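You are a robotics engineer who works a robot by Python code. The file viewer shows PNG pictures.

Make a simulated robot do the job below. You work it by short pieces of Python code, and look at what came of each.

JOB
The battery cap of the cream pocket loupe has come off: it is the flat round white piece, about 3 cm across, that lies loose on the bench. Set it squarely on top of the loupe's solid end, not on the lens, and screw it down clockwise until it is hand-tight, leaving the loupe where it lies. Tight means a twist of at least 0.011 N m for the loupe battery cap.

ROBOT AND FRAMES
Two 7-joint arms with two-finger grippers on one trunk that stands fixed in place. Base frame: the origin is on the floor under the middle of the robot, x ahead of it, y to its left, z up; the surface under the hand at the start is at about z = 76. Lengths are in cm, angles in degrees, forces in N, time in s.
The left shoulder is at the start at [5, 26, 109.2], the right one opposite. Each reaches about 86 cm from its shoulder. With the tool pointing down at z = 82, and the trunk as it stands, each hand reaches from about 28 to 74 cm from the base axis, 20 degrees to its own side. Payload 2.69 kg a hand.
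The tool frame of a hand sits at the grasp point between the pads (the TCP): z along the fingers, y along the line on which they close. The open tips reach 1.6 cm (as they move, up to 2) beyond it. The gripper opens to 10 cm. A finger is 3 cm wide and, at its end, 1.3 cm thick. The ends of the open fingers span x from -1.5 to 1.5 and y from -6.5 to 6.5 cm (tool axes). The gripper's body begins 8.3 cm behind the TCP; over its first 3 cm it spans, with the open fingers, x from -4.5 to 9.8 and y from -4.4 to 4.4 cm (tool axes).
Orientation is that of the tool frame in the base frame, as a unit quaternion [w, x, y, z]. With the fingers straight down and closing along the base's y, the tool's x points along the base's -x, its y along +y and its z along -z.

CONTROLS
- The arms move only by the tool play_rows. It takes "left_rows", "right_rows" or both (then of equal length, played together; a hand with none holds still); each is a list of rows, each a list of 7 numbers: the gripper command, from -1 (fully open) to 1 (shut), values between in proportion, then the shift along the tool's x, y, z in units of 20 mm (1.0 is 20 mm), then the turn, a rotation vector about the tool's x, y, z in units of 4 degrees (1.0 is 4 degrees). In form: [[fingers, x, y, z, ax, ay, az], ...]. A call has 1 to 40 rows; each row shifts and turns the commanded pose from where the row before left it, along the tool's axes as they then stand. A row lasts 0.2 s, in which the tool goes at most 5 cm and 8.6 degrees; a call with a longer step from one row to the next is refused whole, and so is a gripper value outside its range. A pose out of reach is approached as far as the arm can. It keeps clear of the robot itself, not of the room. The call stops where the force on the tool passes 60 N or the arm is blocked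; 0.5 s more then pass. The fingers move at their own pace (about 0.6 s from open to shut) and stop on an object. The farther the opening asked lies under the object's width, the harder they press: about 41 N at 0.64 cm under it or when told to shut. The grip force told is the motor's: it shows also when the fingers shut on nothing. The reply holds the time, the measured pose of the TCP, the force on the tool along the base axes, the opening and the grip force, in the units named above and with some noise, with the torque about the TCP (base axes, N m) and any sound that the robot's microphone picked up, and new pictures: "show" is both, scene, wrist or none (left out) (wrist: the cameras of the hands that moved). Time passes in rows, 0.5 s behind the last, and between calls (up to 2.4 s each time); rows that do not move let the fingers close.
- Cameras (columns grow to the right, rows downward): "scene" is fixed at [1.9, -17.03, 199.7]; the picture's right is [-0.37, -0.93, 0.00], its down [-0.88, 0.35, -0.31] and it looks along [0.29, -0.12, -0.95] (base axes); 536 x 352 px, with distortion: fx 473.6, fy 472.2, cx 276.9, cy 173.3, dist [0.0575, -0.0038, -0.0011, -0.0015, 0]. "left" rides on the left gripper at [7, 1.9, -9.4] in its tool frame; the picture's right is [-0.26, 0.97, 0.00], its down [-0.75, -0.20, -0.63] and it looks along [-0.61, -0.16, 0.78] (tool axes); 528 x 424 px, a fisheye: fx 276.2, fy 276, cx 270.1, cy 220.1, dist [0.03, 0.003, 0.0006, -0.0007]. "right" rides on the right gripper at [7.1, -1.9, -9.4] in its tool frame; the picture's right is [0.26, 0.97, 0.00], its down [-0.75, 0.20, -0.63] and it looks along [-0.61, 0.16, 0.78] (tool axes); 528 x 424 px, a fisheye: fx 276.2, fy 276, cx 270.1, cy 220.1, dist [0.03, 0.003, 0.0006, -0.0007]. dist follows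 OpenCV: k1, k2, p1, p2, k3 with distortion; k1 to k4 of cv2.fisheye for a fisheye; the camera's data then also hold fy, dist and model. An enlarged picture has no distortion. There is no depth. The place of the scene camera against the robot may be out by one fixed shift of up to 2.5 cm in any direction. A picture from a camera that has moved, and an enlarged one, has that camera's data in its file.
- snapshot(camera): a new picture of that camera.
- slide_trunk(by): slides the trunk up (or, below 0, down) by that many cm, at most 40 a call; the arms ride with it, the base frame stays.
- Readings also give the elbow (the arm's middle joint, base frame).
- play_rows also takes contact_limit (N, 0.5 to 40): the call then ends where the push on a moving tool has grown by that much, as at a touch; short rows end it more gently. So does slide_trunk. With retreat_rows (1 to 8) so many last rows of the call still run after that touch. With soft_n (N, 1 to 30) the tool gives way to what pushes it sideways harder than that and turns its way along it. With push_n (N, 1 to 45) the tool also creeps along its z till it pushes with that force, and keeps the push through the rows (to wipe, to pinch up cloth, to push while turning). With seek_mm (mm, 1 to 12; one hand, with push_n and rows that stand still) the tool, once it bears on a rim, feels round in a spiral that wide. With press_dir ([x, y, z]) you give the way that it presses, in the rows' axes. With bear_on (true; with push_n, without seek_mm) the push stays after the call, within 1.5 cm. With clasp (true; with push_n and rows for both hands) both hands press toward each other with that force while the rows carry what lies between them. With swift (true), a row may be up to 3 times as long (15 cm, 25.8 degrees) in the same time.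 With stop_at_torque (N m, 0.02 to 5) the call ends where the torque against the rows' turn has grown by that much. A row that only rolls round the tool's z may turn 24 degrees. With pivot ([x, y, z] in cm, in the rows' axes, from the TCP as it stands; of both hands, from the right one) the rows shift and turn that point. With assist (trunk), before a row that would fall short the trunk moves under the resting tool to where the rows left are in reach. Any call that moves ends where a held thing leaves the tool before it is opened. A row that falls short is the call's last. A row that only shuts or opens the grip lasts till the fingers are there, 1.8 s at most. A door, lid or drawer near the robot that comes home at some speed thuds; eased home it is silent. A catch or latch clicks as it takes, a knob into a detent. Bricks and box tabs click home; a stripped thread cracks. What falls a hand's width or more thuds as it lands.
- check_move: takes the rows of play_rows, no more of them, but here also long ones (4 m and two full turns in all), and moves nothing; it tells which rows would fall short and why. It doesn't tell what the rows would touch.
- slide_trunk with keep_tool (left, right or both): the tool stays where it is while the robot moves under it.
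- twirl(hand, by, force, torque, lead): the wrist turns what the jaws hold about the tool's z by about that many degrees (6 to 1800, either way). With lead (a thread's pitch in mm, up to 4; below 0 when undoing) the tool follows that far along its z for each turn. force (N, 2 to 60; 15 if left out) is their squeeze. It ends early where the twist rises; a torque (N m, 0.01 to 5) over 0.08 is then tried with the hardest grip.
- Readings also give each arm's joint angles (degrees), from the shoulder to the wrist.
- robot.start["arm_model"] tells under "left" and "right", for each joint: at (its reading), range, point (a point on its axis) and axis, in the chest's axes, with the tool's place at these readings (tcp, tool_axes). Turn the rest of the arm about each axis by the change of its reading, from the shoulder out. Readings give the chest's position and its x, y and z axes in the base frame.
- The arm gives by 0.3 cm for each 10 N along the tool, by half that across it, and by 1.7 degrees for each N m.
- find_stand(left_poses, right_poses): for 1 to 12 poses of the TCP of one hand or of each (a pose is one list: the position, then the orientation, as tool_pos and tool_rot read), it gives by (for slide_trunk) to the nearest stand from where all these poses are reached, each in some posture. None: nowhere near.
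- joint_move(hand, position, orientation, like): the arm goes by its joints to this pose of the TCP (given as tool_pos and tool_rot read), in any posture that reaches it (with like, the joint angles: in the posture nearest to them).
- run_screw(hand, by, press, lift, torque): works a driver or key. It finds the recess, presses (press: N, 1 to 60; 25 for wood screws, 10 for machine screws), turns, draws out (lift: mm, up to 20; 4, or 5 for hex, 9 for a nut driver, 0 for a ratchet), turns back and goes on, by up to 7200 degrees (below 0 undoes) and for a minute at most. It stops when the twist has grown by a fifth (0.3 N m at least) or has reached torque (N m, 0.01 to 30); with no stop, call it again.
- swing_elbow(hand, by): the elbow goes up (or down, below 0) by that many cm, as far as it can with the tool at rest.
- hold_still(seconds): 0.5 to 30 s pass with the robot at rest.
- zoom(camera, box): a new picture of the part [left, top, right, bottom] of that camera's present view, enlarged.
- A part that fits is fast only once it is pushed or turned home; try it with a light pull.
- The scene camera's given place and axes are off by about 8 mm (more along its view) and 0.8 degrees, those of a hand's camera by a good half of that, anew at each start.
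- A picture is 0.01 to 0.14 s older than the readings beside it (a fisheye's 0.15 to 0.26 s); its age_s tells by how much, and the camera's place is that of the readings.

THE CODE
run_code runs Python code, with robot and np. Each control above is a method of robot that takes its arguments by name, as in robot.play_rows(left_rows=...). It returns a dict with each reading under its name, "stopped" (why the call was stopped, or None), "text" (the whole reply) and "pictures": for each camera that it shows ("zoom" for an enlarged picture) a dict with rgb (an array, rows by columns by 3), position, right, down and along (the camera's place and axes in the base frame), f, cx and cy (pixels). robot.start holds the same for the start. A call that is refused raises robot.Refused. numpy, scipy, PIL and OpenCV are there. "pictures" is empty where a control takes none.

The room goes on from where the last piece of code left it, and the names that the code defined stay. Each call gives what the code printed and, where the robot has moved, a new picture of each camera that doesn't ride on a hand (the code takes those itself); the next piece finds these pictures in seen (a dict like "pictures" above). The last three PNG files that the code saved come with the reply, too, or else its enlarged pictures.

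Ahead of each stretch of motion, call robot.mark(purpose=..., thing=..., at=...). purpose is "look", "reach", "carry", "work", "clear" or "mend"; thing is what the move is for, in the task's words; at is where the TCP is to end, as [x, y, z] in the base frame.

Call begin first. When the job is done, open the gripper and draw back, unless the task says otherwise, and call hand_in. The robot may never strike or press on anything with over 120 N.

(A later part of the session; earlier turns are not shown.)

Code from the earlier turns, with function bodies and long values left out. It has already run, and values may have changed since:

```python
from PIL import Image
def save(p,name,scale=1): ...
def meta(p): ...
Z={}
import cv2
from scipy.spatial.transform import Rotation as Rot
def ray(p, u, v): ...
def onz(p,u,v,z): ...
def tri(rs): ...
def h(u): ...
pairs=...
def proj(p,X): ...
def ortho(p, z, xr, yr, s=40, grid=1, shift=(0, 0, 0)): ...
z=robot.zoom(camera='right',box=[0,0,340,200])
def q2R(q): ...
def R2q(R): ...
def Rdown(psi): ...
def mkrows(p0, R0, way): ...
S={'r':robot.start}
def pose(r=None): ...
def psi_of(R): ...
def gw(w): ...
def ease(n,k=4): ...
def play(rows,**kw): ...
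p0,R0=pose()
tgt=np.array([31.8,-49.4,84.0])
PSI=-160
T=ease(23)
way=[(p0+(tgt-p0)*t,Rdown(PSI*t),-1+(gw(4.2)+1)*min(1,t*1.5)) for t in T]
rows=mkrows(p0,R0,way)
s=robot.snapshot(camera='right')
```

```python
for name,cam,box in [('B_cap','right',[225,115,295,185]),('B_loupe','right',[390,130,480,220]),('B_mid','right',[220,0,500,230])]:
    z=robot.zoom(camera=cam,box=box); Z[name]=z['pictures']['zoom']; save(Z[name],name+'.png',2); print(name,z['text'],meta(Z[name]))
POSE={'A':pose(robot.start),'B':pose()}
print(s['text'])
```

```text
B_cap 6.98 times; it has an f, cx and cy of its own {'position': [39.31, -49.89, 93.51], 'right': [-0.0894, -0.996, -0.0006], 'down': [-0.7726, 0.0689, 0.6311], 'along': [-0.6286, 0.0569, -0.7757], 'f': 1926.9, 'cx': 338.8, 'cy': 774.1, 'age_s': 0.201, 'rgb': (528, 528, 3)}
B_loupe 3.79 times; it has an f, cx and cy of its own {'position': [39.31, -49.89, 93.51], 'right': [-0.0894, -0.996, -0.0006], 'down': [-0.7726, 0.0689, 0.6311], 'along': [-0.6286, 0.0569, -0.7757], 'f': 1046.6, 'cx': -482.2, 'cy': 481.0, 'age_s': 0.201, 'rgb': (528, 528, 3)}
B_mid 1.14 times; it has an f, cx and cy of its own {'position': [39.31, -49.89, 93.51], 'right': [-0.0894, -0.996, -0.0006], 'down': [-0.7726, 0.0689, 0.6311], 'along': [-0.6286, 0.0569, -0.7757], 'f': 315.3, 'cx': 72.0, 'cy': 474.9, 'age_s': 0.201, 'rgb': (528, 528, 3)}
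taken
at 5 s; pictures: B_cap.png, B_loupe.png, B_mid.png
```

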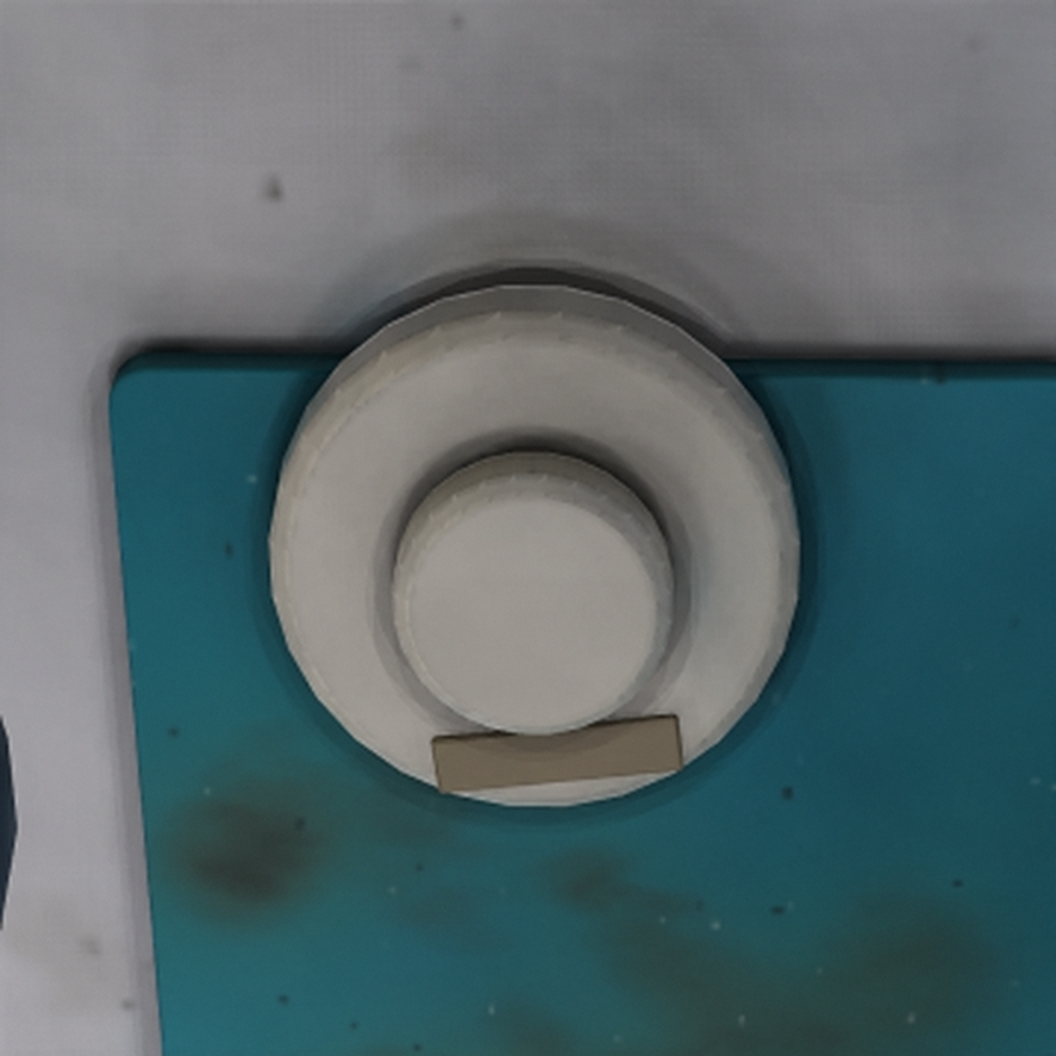

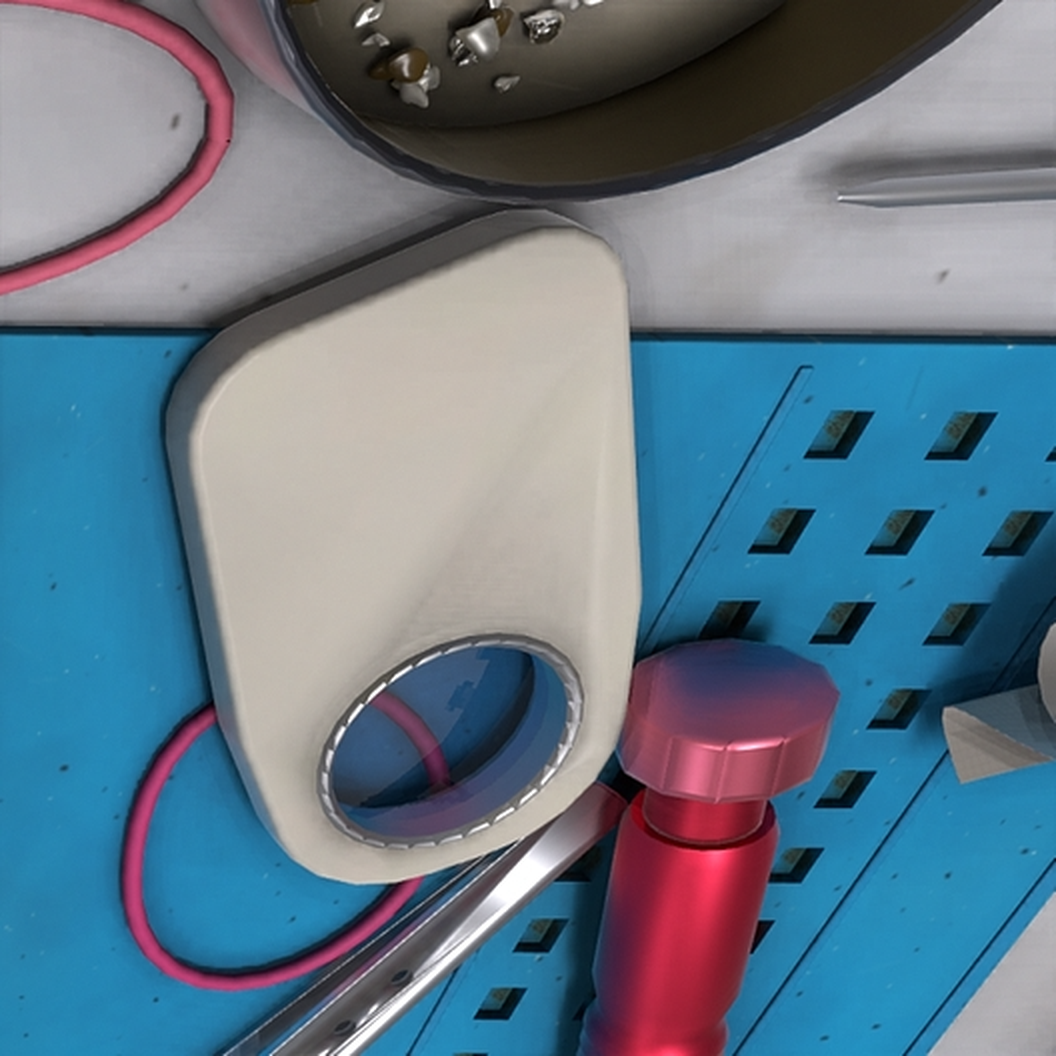

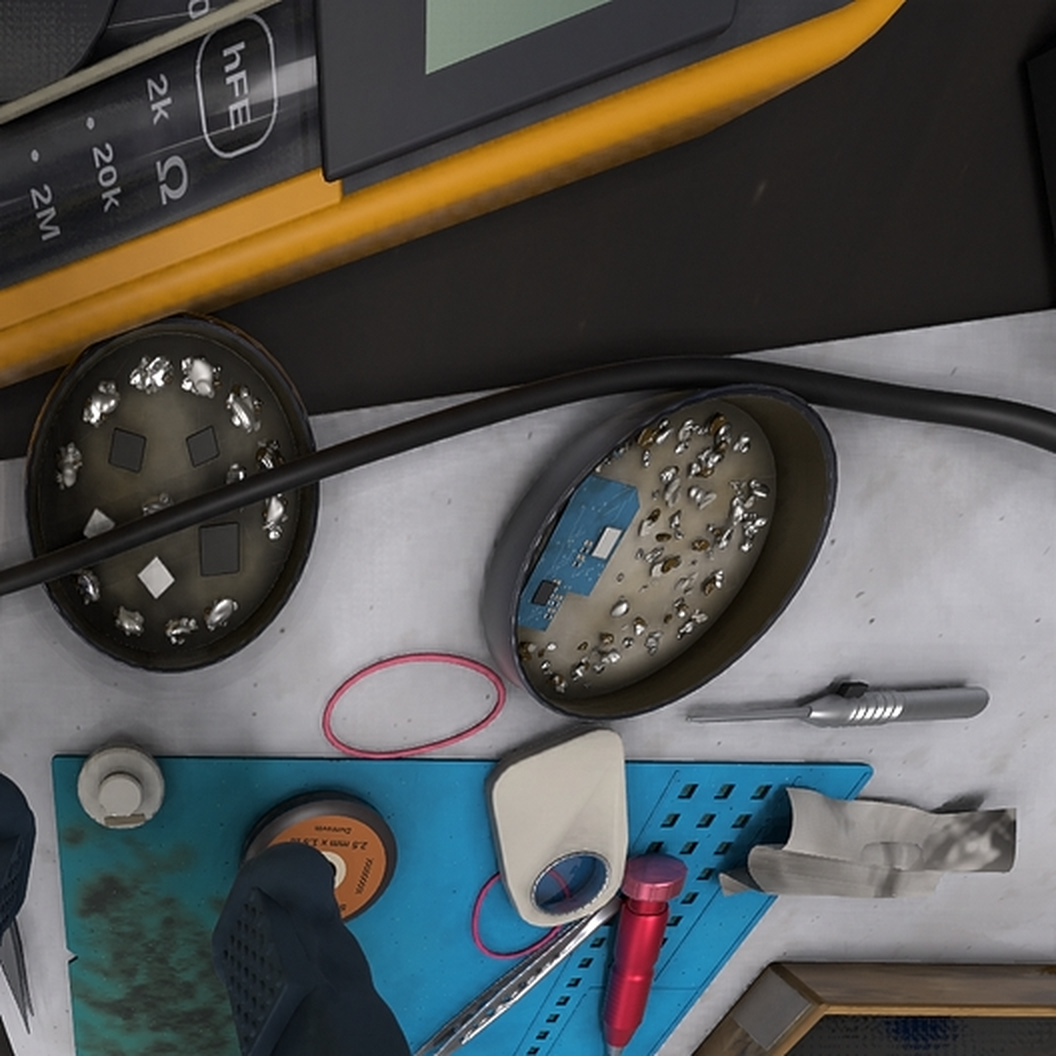

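```python
from scipy.optimize import least_squares
VIEW={'r_cap':'A','r_loupe':'A','z2':'A','r_wide':'A','B_cap':'B','B_loupe':'B','B_mid':'B','B':'B','sc_cap':'S','z3':'S','z1':'S','sc_wide':'S'}
OBS={
's1':('sheet',{'sc_cap':(328,238),'r_cap':(610,884),'B_cap':(274,188)}),
's2':('sheet',{'sc_cap':(404,86),'r_cap':(406,1005),'B_cap':(457,21)}),
'm3':('mat',{'sc_cap':(697,468),'r_cap':(419,218),'B_cap':(788,793)}),
'm4':('mat',{'sc_cap':(717,539),'r_cap':(460,92),'B_cap':(778,910)}),
'm5':('mat',{'sc_cap':(686,559),'r_cap':(513,98),'B_cap':(716,925)}),
'm6':('mat',{'sc_cap':(359,369),'r_cap':(702,688),'B_cap':(251,479)}),
'm7':('mat',{'sc_cap':(357,409),'r_cap':(741,635),'B_cap':(229,550)}),
'm8':('mat',{'sc_cap':(353,521),'r_cap':(846,489),'B_cap':(174,732)}),
'boss':(None,{'sc_cap':(526,333),'r_cap':(528,564),'B_cap':(532,614)}),
'st1':(None,{'sc_cap':(497,441),'r_cap':(648,448),'B_cap':(432,740)}),
'st2':(None,{'sc_cap':(620,393),'r_cap':(466,389),'B_cap':(677,716)}),
'st3':(None,{'sc_cap':(633,420),'r_cap':(477,337),'B_cap':(683,768)}),
'st4':(None,{'sc_cap':(510,469),'r_cap':(658,395),'B_cap':(440,793)}),
's9':('sheet',{'z3':(663,181),'r_loupe':(227,448),'B_loupe':(942,275)}),
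's10':('sheet',{'z3':(97,299),'r_loupe':(893,880),'B_loupe':(176,122)}),
'needle':(None,{'z3':(553,150),'r_loupe':(380,620),'B_loupe':(838,198)}),
'q1':('mat',{'z3':(662,246),'r_loupe':(260,327),'B_loupe':(831,411)}),
'q2':('mat',{'z3':(688,239),'r_loupe':(218,311),'B_loupe':(875,412)}),
'q3':('mat',{'z3':(696,267),'r_loupe':(215,249),'B_loupe':(850,458)}),
'q4':('mat',{'z3':(670,274),'r_loupe':(257,265),'B_loupe':(804,458)}),
'chipw':(None,{'z1':(143,165),'z2':(738,847),'B_mid':(156,577)}),
'chip2':(None,{'z1':(506,42),'z2':(316,716),'B_mid':(606,542)}),
'matc2':(None,{'r_wide':(496,438),'B_mid':(871,767)}),
'notch':('mat',{'z1':(186,621),'z2':(1038,283),'B_mid':(77,958)}),
}
CAL={'hand':np.zeros(6),'S':np.zeros(6),'v':{}}
def fix(name,cal=None):
    cal=cal or CAL
    p=dict(Z[name]);v=VIEW[name]
    if v=='S':
        dR=Rot.from_rotvec(cal['S'][3:],degrees=True).as_matrix();dp=cal['S'][:3]
    else:
        Rt=POSE[v][1];e=cal['v'].get(v,np.zeros(6))
        dR=Rot.from_rotvec(Rt@cal['hand'][3:]+e[3:],degrees=True).as_matrix();dp=Rt@cal['hand'][:3]+e[:3]
    p['position']=np.array(p['position'])+dp
    for k in ('right','down','along'): p[k]=dR@np.array(p[k])
    return p
def BA(extra=None,verbose=True):
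    names=list(OBS);views=[v for v in POSE]
    X0=[tri([ray(Z[n],h(u),h(v)) for n,(u,v) in OBS[k][1].items()])[0] for k in names]
    def unpack(x):
        cal={'hand':x[:6],'S':x[6:12],'v':{v:x[14+6*i:20+6*i] for i,v in enumerate(views)}}
        return cal,{'mat':x[12],'sheet':x[13]},x[14+6*len(views):].reshape(-1,3)
    def res(x,show=False):
        cal,pl,X=unpack(x);out=[]
        F={n:fix(n,cal) for n in VIEW}
        for k,Xi in zip(names,X):
            for n,(u,v) in OBS[k][1].items():
                e=proj(F[n],Xi)[0]-[h(u),h(v)]
                out+=list(e/1.0)
                if show and np.abs(e).max()>1.5: print(k,n,e.round(1))
            if OBS[k][0]: out.append((Xi[2]-pl[OBS[k][0]])/0.02)
        out+=list(cal['hand'][:3]/0.35)+list(cal['hand'][3:]/0.4)+list(cal['S'][:3]/1.5)+list(cal['S'][3:]/0.8)
        for v in views: out+=list(cal['v'][v][:3]/0.03)+list(cal['v'][v][3:]/0.07)
        if extra: out+=extra(cal,pl,dict(zip(names,X)))
        return np.array(out)
    x0=np.r_[np.zeros(12),76.2,76,np.zeros(6*len(views)),np.ravel(X0)]
    s=least_squares(res,x0,loss='soft_l1',f_scale=2)
    cal,pl,X=unpack(s.x);res(s.x,True)
    C=np.linalg.inv(s.jac.T@s.jac);sd=np.sqrt(np.diag(C))
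    if verbose:
        print('cost',s.cost,'hand',cal['hand'].round(2),sd[:6].round(2),'\nS',cal['S'].round(2),pl,sd[12:14].round(2))
        print({v:e.round(2) for v,e in cal['v'].items()})
        for i,(k,Xi) in enumerate(zip(names,X)): print(k,Xi.round(2),sd[14+6*len(views)+3*i:][:3].round(2))
    return cal,pl,dict(zip(names,X))
CAL,PL,PT=BA()
```

```text
s2 r_cap [15.1 -2.3]
s2 B_cap [ 1.5 -2.3]
s10 z3 [ 59.7 -40.4]
q2 z3 [-1.5  1. ]
cost 299.25223096632897 hand [ 0.23  0.27 -0.02 -0.41 -0.18  0.15] [0.11 0.06 0.34 0.12 0.25 0.37] 
S [-1.15 -0.07 -0.44 -0.55  0.07  0.55] {'mat': np.float64(76.29965473028851), 'sheet': np.float64(76.1079980881105)} [0.38 0.38]
{'A': array([-0.  ,  0.  , -0.  , -0.01,  0.01,  0.13]), 'B': array([ 0.  , -0.  ,  0.  , -0.02,  0.02, -0.14])}
s1 [ 33.28 -47.89  76.08] [0.05 0.04 0.38]
s2 [ 34.15 -48.89  76.71] [0.05 0.04 0.38]
m3 [ 30.11 -49.99  76.3 ] [0.05 0.05 0.38]
m4 [ 29.46 -49.89  76.3 ] [0.06 0.05 0.38]
m5 [ 29.4  -49.57  76.3 ] [0.06 0.05 0.38]
m6 [ 32.01 -47.6   76.3 ] [0.05 0.04 0.38]
m7 [ 31.67 -47.43  76.3 ] [0.05 0.04 0.38]
m8 [ 30.74 -47.    76.3 ] [0.05 0.04 0.38]
boss [ 31.59 -48.9   77.11] [0.05 0.04 0.37]
st1 [ 30.84 -48.32  76.82] [0.05 0.04 0.37]
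st2 [ 30.85 -49.5   76.81] [0.05 0.04 0.37]
st3 [ 30.58 -49.5   76.82] [0.05 0.04 0.37]
st4 [ 30.56 -48.32  76.83] [0.05 0.04 0.37]
s9 [ 31.08 -65.91  76.09] [0.12 0.11 0.38]
s10 [ 33.04 -59.02  76.1 ] [0.08 0.07 0.38]
needle [ 32.08 -64.31  76.56] [0.11 0.1  0.37]
q1 [ 30.01 -65.31  76.3 ] [0.12 0.11 0.38]
q2 [ 29.97 -65.7   76.3 ] [0.12 0.11 0.38]
q3 [ 29.52 -65.67  76.3 ] [0.12 0.11 0.38]
q4 [ 29.55 -65.27  76.3 ] [0.12 0.11 0.38]
chipw [ 36.78 -50.35  76.57] [0.05 0.05 0.4 ]
chip2 [ 36.51 -60.61  76.62] [0.09 0.09 0.39]
matc2 [ 29.93 -70.67  76.11] [0.16 0.19 0.41]
notch [ 25.2  -46.55  76.3 ] [0.08 0.08 0.38]
at 5 s; pictures: none, as the robot has not moved
```

```python
del OBS['s2']; del OBS['s10'][1]['z3']
CAL,PL,PT=BA()
def draw(name,curves,out,scale=2):
    p=fix(name);im=cv2.resize(np.asarray(p['rgb']).astype(np.uint8),None,fx=scale,fy=scale,interpolation=cv2.INTER_CUBIC)
    cols=[(255,0,0),(0,255,0),(255,255,0),(255,0,255),(0,255,255),(255,128,0)]
    for i,c in enumerate(curves):
        uv=(proj(p,c)+0.5)*scale-0.5
        for a in uv: cv2.circle(im,(int(round(a[0]*8)),int(round(a[1]*8))),10,cols[i%6],-1,cv2.LINE_AA,3)
    if out: Image.fromarray(im).save(out)
    return im
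def circ(c,r,z,n=60):
    a=np.linspace(0,2*np.pi,n,endpoint=False);return np.stack([c[0]+r*np.cos(a),c[1]+r*np.sin(a),np.full(n,z)],-1)
c=PT['boss'];zm=PL['mat']
cur=[circ(c,1.25,zm),circ(c,1.25,zm+0.3),circ(c,0.625,c[2]-0.08),circ(c,0.625,zm+0.42)]
draw('B_cap',cur,'d1.png')
ims=[]
for zz in (77.0,77.4):
    row=[ortho(fix(n),zz,(24.5,33.5),(-66,-58.5),60) for n in ('z3','z2','B_loupe')]
    ims.append(np.hstack(row))
Image.fromarray(np.vstack(ims)).save('o2.png')
```

```text
cost 13.40204799242768 hand [ 0.11  0.26 -0.01 -0.43  0.08  0.12] [0.1  0.06 0.34 0.12 0.24 0.36] 
S [-0.45 -0.08 -0.25 -0.53  0.4   0.53] {'mat': np.float64(76.2540976629137), 'sheet': np.float64(76.01556546506025)} [0.38 0.38]
{'A': array([-0.  ,  0.  ,  0.  , -0.01,  0.  ,  0.09]), 'B': array([ 0.  , -0.  , -0.  , -0.02,  0.01, -0.1 ])}
s1 [ 33.24 -47.88  76.02] [0.05 0.04 0.38]
m3 [ 30.09 -49.99  76.25] [0.05 0.05 0.38]
m4 [ 29.43 -49.88  76.25] [0.06 0.05 0.38]
m5 [ 29.37 -49.56  76.25] [0.06 0.05 0.38]
m6 [ 31.98 -47.59  76.26] [0.05 0.04 0.38]
m7 [ 31.64 -47.43  76.26] [0.05 0.04 0.38]
m8 [ 30.72 -47.    76.25] [0.05 0.04 0.38]
boss [ 31.57 -48.89  77.09] [0.05 0.04 0.37]
st1 [ 30.82 -48.31  76.78] [0.05 0.04 0.37]
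st2 [ 30.83 -49.49  76.78] [0.05 0.04 0.37]
st3 [ 30.56 -49.5   76.79] [0.05 0.04 0.37]
st4 [ 30.54 -48.32  76.79] [0.05 0.04 0.37]
s9 [ 31.05 -65.94  76.01] [0.12 0.11 0.38]
s10 [ 33.01 -59.05  76.02] [0.08 0.07 0.38]
needle [ 32.05 -64.32  76.52] [0.11 0.1  0.37]
q1 [ 29.98 -65.33  76.25] [0.12 0.11 0.38]
q2 [ 29.95 -65.72  76.26] [0.12 0.11 0.38]
q3 [ 29.5  -65.69  76.25] [0.12 0.11 0.38]
q4 [ 29.52 -65.29  76.25] [0.12 0.11 0.38]
chipw [ 36.75 -50.34  76.54] [0.05 0.05 0.4 ]
chip2 [ 36.48 -60.61  76.57] [0.09 0.09 0.39]
matc2 [ 29.91 -70.7   76.05] [0.16 0.19 0.41]
notch [ 25.17 -46.55  76.25] [0.08 0.07 0.38]
at 5 s; pictures: d1.png, o2.png
```

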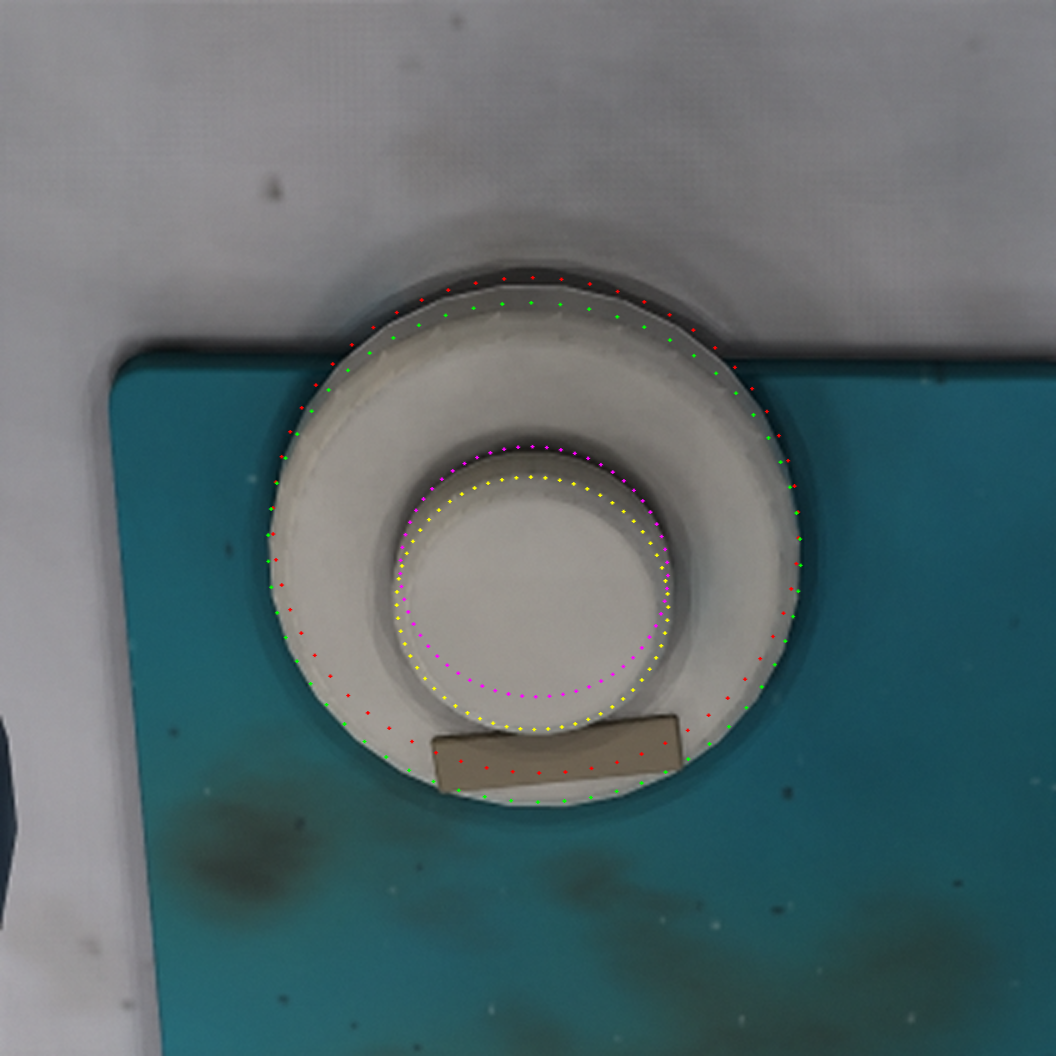

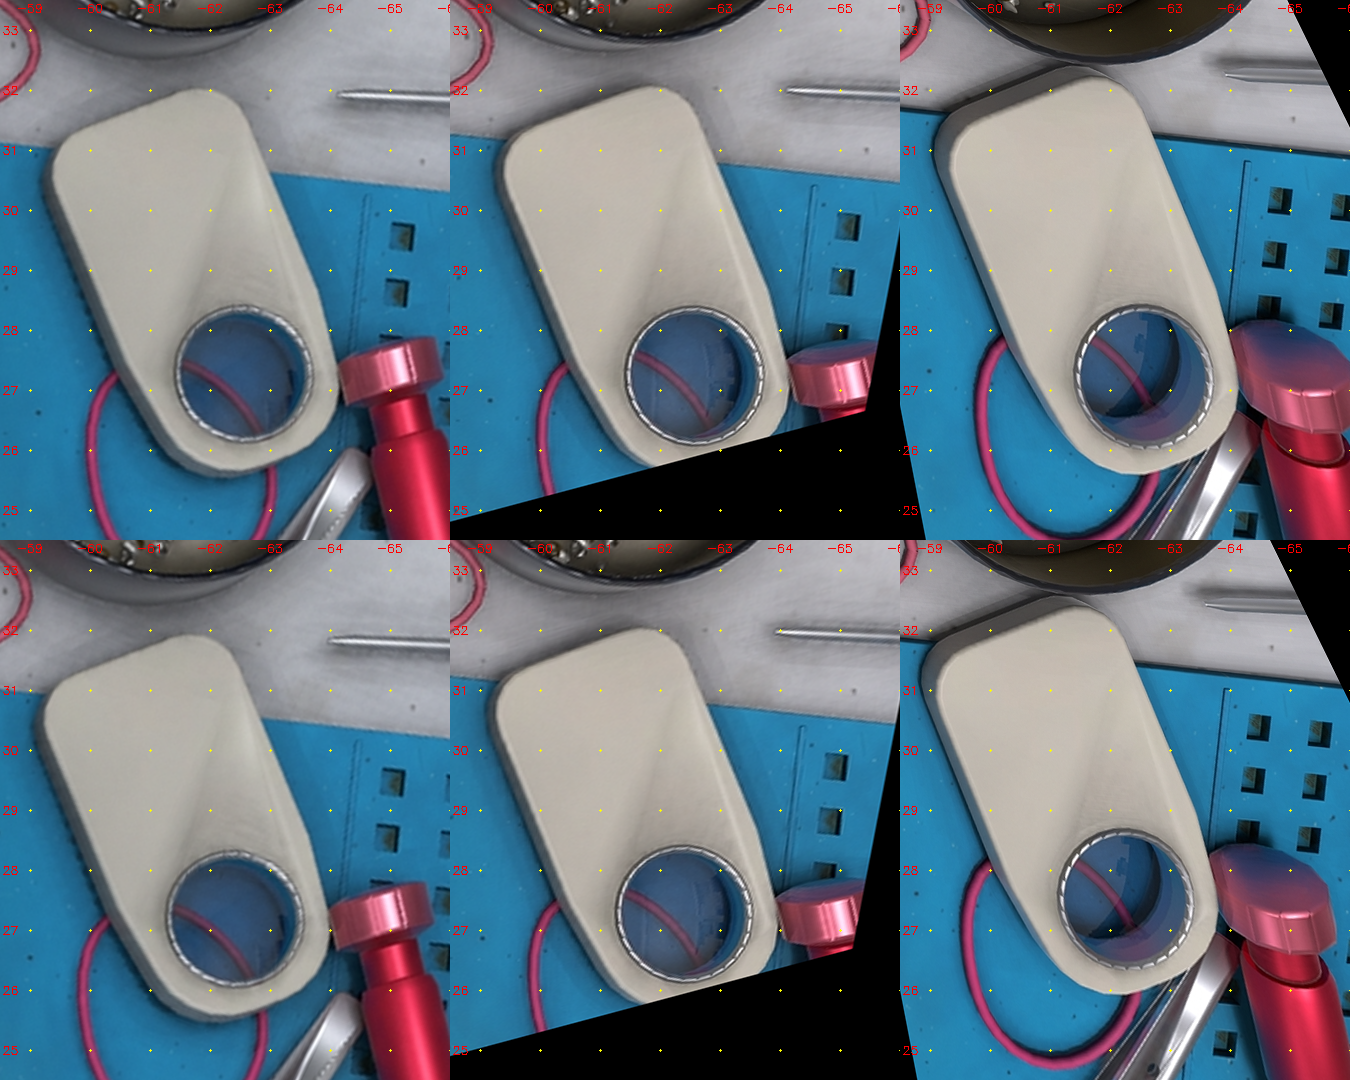

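```python
ims=[]
for n in ('z3','r_loupe','B_loupe'):
    im=ortho(fix(n),76.9,(25,33),(-65,-58.5),70,grid=0).astype(float)
    g=cv2.GaussianBlur(im.mean(-1),(0,0),1.5)
    m=np.median(g[150:250,120:260])
    ims.append(np.clip(128+(g-m)*9,0,255).astype(np.uint8))
Image.fromarray(np.hstack(ims)).save('o3.png')
for name,cam,box in [('B_fl','right',[150,130,260,260]),('B_fr','right',[275,160,385,280])]:
    z=robot.zoom(camera=cam,box=box); Z[name]=z['pictures']['zoom']; VIEW[name]='B'
    im=np.asarray(Z[name]['rgb']).astype(float)/255
    Image.fromarray((np.clip(im*2.2,0,1)**0.7*255).astype(np.uint8)).resize((1056,1056),Image.LANCZOS).save(name+'.png')
```

```text
at 5 s; pictures: o3.png, B_fl.png, B_fr.png
```

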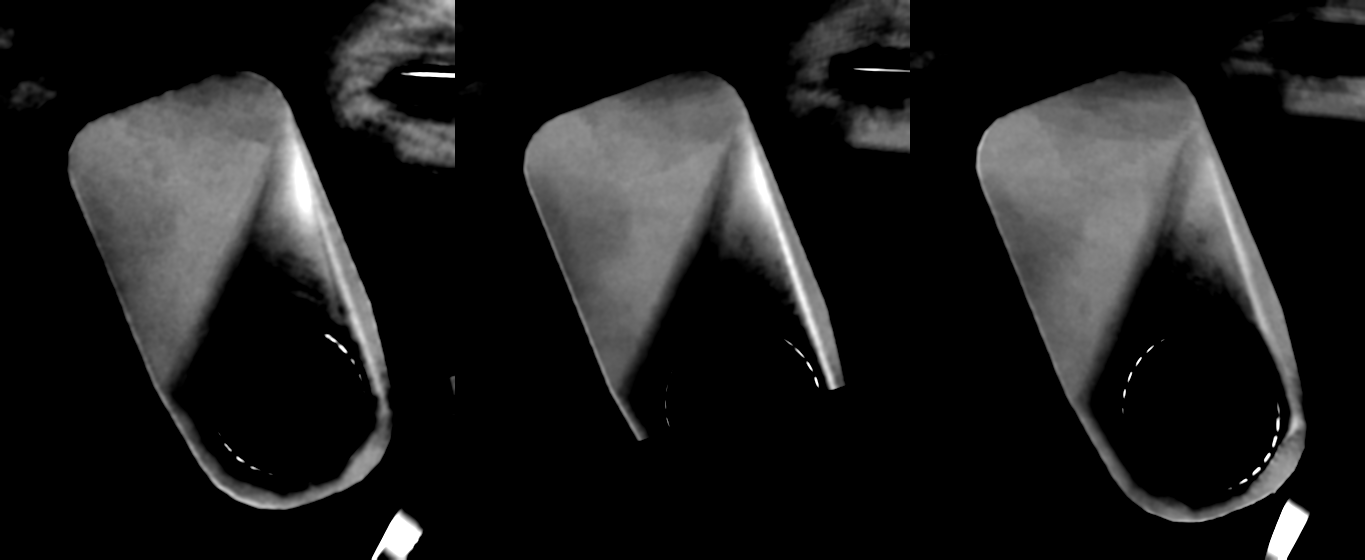

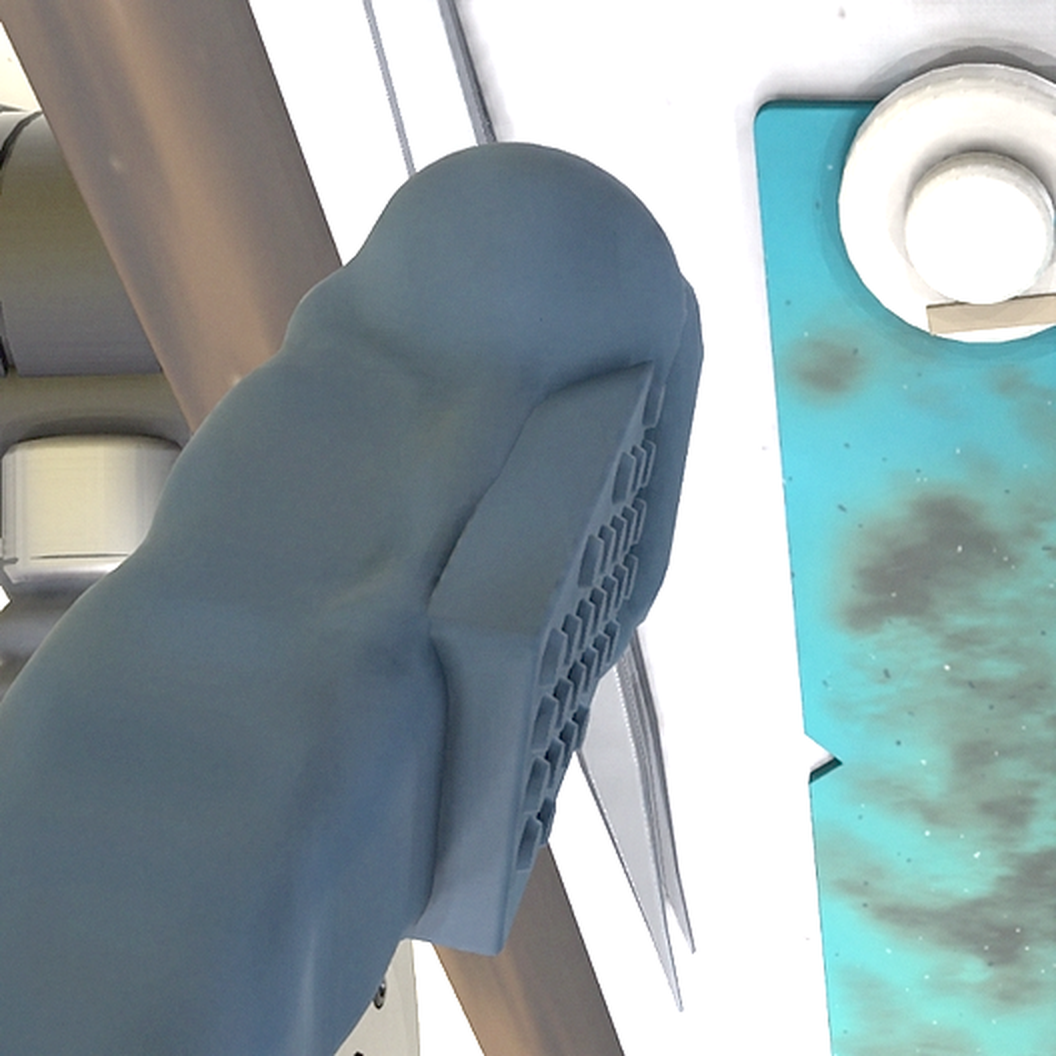

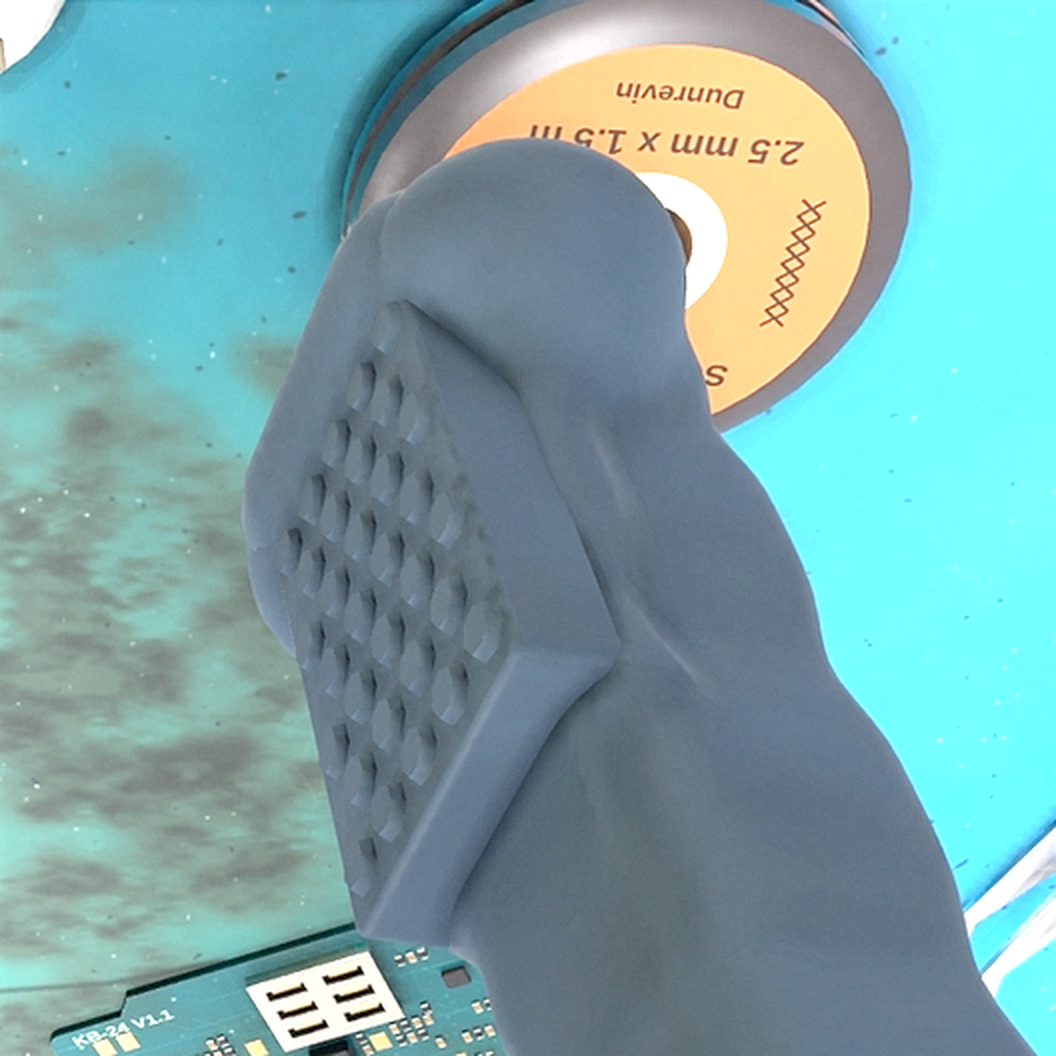

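```python
def tray(name,u,v):
    o,d=ray(fix(name),h(u),h(v));p,R=POSE[VIEW[name]]
    return R.T@(o-p),R.T@d
M=np.diag([1,-1.,1])
for k,a,b in [('tip+x',(652,362),(401,301)),('base+x',(541,630),(513,650)),('base-x',(500,952),(366,936)),('padback',(430,622),(617,655)),('padback tip',(545,398),(515,388))]:
    o1,d1=tray('B_fl',*a);o2,d2=tray('B_fr',*b)
    X,e=tri([(M@o1,M@d1),(o2,d2)]);print(k,X.round(2),np.round(e,3))
def ony(name,u,v,y):
    o,d=tray(name,u,v);return o+d*(y-o[1])/d[1]
for pt in [(280,570),(243,510),(250,550),(270,620),(345,240),(385,200),(300,350)]:
    print(pt,[ony('B_fr',*pt,y).round(2) for y in (2.15,2.3,2.5)])
for pt in [(703,345),(690,280),(665,585),(645,622)]:
    print(pt,[ony('B_fl',*pt,-y).round(2) for y in (2.15,2.3,2.5)])
print(ony('B_fr',540,138,2.9),ony('B_fl',505,142,-2.9))
print(tray('B_fl',0,0)[0])
```

```text
tip+x [0.41 2.59 2.17] [0.001 0.001]
base+x [ 0.42  2.74 -0.89] [0.067 0.067]
base-x [-1.76  2.72 -1.03] [0.012 0.012]
padback [ 0.43  3.29 -0.89] [0.007 0.007]
padback tip [0.54 3.11 1.27] [0.002 0.002]
(280, 570) [array([-0.94,  2.15,  1.04]), array([-1.24,  2.3 ,  1.43]), array([-1.65,  2.5 ,  1.96])]
(243, 510) [array([-1.34,  2.15,  2.11]), array([-1.66,  2.3 ,  2.54]), array([-2.09,  2.5 ,  3.13])]
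(250, 550) [array([-1.32,  2.15,  1.68]), array([-1.64,  2.3 ,  2.1 ]), array([-2.07,  2.5 ,  2.66])]
(270, 620) [array([-1.18,  2.15,  0.85]), array([-1.5 ,  2.3 ,  1.24]), array([-1.92,  2.5 ,  1.76])]
(345, 240) [array([0.67, 2.15, 2.3 ]), array([0.42, 2.3 , 2.75]), array([0.09, 2.5 , 3.34])]
(385, 200) [array([1.2 , 2.15, 1.91]), array([0.97, 2.3 , 2.34]), array([0.67, 2.5 , 2.91])]
(300, 350) [array([-0.16,  2.15,  2.29]), array([-0.43,  2.3 ,  2.73]), array([-0.8 ,  2.5 ,  3.32])]
(703, 345) [array([ 2.65, -2.15, -1.43]), array([ 0.55, -2.3 ,  2.28]), array([-2.24, -2.5 ,  7.22])]
(690, 280) [array([ 3.94, -2.15, -3.32]), array([ 2.43, -2.3 , -0.47]), array([ 0.43, -2.5 ,  3.32])]
(665, 585) [array([ 1.07, -2.15, -1.07]), array([-1.75, -2.3 ,  2.82]), array([-5.51, -2.5 ,  7.99])]
(645, 622) [array([ 1.9 , -2.15, -2.49]), array([-0.54, -2.3 ,  0.74]), array([-3.79, -2.5 ,  5.04])]
[1.75584646 2.9        2.00508109] [ 3.87224508 -2.9        -2.50390907]
[ 7.19216465 -1.82486324 -9.47703579]
at 5 s; pictures: none, as the robot has not moved
```

```python
# tin rim
rim={'z2':[(112,610),(170,508),(240,503),(330,545),(392,625),(408,720),(380,800),(300,832),(200,790),(135,700)],
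'B_mid':[(517,640),(540,692),(600,717),(690,690),(770,615),(822,520),(833,450),(800,398),(735,387),(650,420),(560,520)],
'r_loupe':[(355,980),(400,850),(540,776),(680,810),(800,910),(880,1040)],
'B_loupe':[(300,80),(380,155),(560,192),(700,160),(850,88)],
'z3':[(300,155),(400,133),(470,60),(150,100)]}
def f(x):
    out=[]
    for n,pts in rim.items():
        for u,v in pts:
            P=onz(fix(n),h(u),h(v),x[2]);out.append(np.hypot(P[0]-x[0],P[1]-x[1])-x[3])
    return out
s_=least_squares(f,[36,-62,78,3.2],loss='soft_l1',f_scale=0.05);print('tin',s_.x.round(2),np.round(s_.fun,2));TIN=s_.x
ring={'z2':[(110,70),(150,14),(215,50),(244,130),(235,175),(200,202),(140,160)],
'B_loupe':[(322,775),(350,832),(400,845),(500,820),(565,755),(579,700),(550,652),(500,638),(420,660),(350,715)],
'z3':[(519,440),(545,392),(590,380),(640,405),(660,450),(640,498),(595,512),(540,487)]}
rim_=rim;rim=ring
s_=least_squares(f,[27.2,-62.6,77,1.1],loss='soft_l1',f_scale=0.05);print('lens ring',s_.x.round(2),np.round(s_.fun,2));LENS=s_.x
# outline of the loupe, in its own axes
def ortho_ax(p,z,c,ang,ar,br,s=100):
    a=np.array([np.cos(np.radians(ang)),np.sin(np.radians(ang)),0]);b=np.array([-a[1],a[0],0])
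    H=int((ar[1]-ar[0])*s);W=int((br[1]-br[0])*s);vv,uu=np.mgrid[0:H,0:W]
    X=np.array([c[0],c[1],z])+(ar[1]-vv/s)[...,None]*a+(br[1]-uu/s)[...,None]*b
    uv=proj(p,X.reshape(-1,3)).reshape(H,W,2).astype(np.float32)
    im=cv2.remap(np.asarray(p['rgb']).astype(np.uint8),uv[...,0],uv[...,1],cv2.INTER_CUBIC)
    for x in np.arange(np.ceil(ar[0]),ar[1],0.5):
        for y in np.arange(np.ceil(br[0]*2)/2,br[1],0.5):
            cv2.circle(im,(int((br[1]-y)*s),int((ar[1]-x)*s)),1,(255,0,0),-1)
        cv2.putText(im,'%g'%x,(2,int((ar[1]-x)*s)+4),0,0.4,(255,255,0),1)
    return im
Image.fromarray(np.hstack([ortho_ax(fix(n),76.85,LENS,23.5,(-2,5.6),(-2.2,2.2)) for n in ('z3','z2','B_loupe')])).save('o4.png')
```

```text
tin [ 35.88 -61.4   77.61   3.11] [ 0.04  0.08  0.08  0.21  0.26  0.08  0.02 -0.02  0.   -0.06 -0.12 -0.11
 -0.02  0.04 -0.08 -0.04  0.07  0.06  0.01 -0.04 -0.26  0.05  0.    0.
  0.01 -0.02 -0.03  0.01  0.02  0.01 -0.02 -0.03 -0.06 -0.07 -0.11  0.15]
lens ring [ 27.23 -62.53  77.04   1.12] [ 0.01  0.    0.06  0.02 -0.03  0.01 -0.02 -0.   -0.    0.01  0.08  0.03
 -0.    0.02  0.06  0.04  0.02 -0.02 -0.03 -0.02 -0.04 -0.03 -0.02 -0.05
 -0.06]
at 5 s; pictures: o4.png
```

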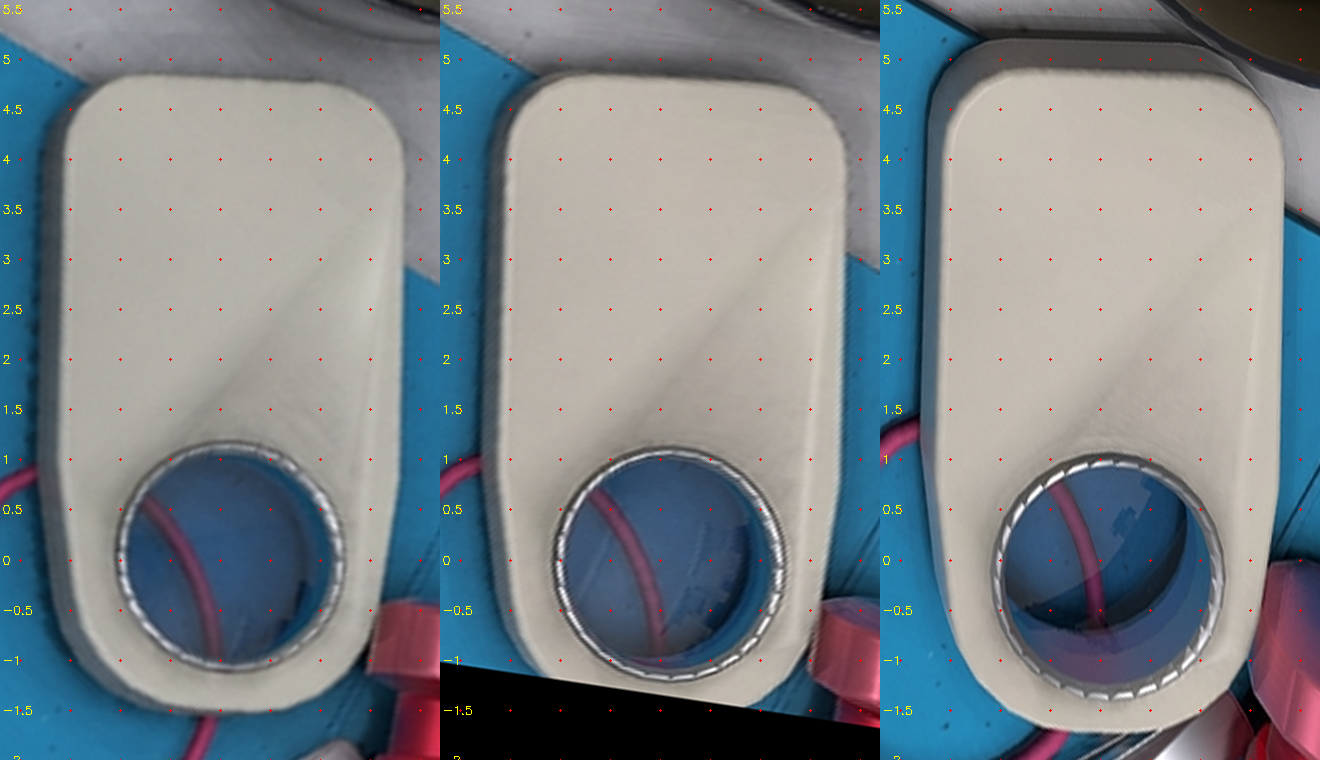

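```python
def line(tgt,psi,g,n,k=3,g0=None,Rt=None):
    p0,R0=pose();T=ease(n,k);Rt=Rdown(psi) if Rt is None else Rt
    w=Rot.from_matrix(R0.T@Rt).as_rotvec()
    way=[(p0+(np.array(tgt)-p0)*t,R0@Rot.from_rotvec(w*t).as_matrix(),g if g0 is None else g0+(g-g0)*min(1,t*1.4)) for t in T]
    return mkrows(p0,R0,way)
def short(r):
    print({k:r[k] for k in r if k.startswith('right') or k in('stopped','clock')})
    ex=[l for l in r['text'].split('\n') if not l.startswith(('left','right_','chest','trunk','clock'))]
    print(ex)
def play(rows,**kw):
    r=robot.play_rows(right_rows=rows,**kw); S['r']=r; short(r); return r
def look(tag,boxes):
    POSE[tag]=pose()
    for nm,box in boxes.items():
        n=tag+'_'+nm
        Z[n]=robot.zoom(camera='right',box=box)['pictures']['zoom'];VIEW[n]=tag
        im=np.asarray(Z[n]['rgb']).astype(float)/255
        Image.fromarray((im**0.7*255).astype(np.uint8)).resize((1056,1056),Image.LANCZOS).save(n+'.png')
CAP=PT['boss'].copy()
r=play(line([CAP[0],CAP[1],80.6],PSI,gw(2.0),5,2,g0=gw(4.2)))
look('C',{'cap':[215,140,325,250],'loupe':[420,150,520,250]})
```

```text
{'stopped': None, 'clock': 6.5, 'right_tool_pos': [31.62, -48.92, 80.54], 'right_tool_rot': [0.001, 0.985, -0.173, 0.002], 'right_force': [-0.5, -0.1, -0.2], 'right_ft_torque': [-0.01, -0.03, -0.02], 'right_gripper_width': 2.0, 'right_finger_force': 0.0, 'right_joint angles': [20.1, 102.4, -44.3, 120.0, 88.3, -63.6, -136.3], 'right_elbow': [4.49, -58.53, 115.11], "right joints allow a turn about the tool's z of": [300.0, -30.0]}
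["right joints allow a turn about the tool's z of: [300.0, -30.0]"]
at 7 s; pictures: scene, C_cap.png, C_loupe.png
```

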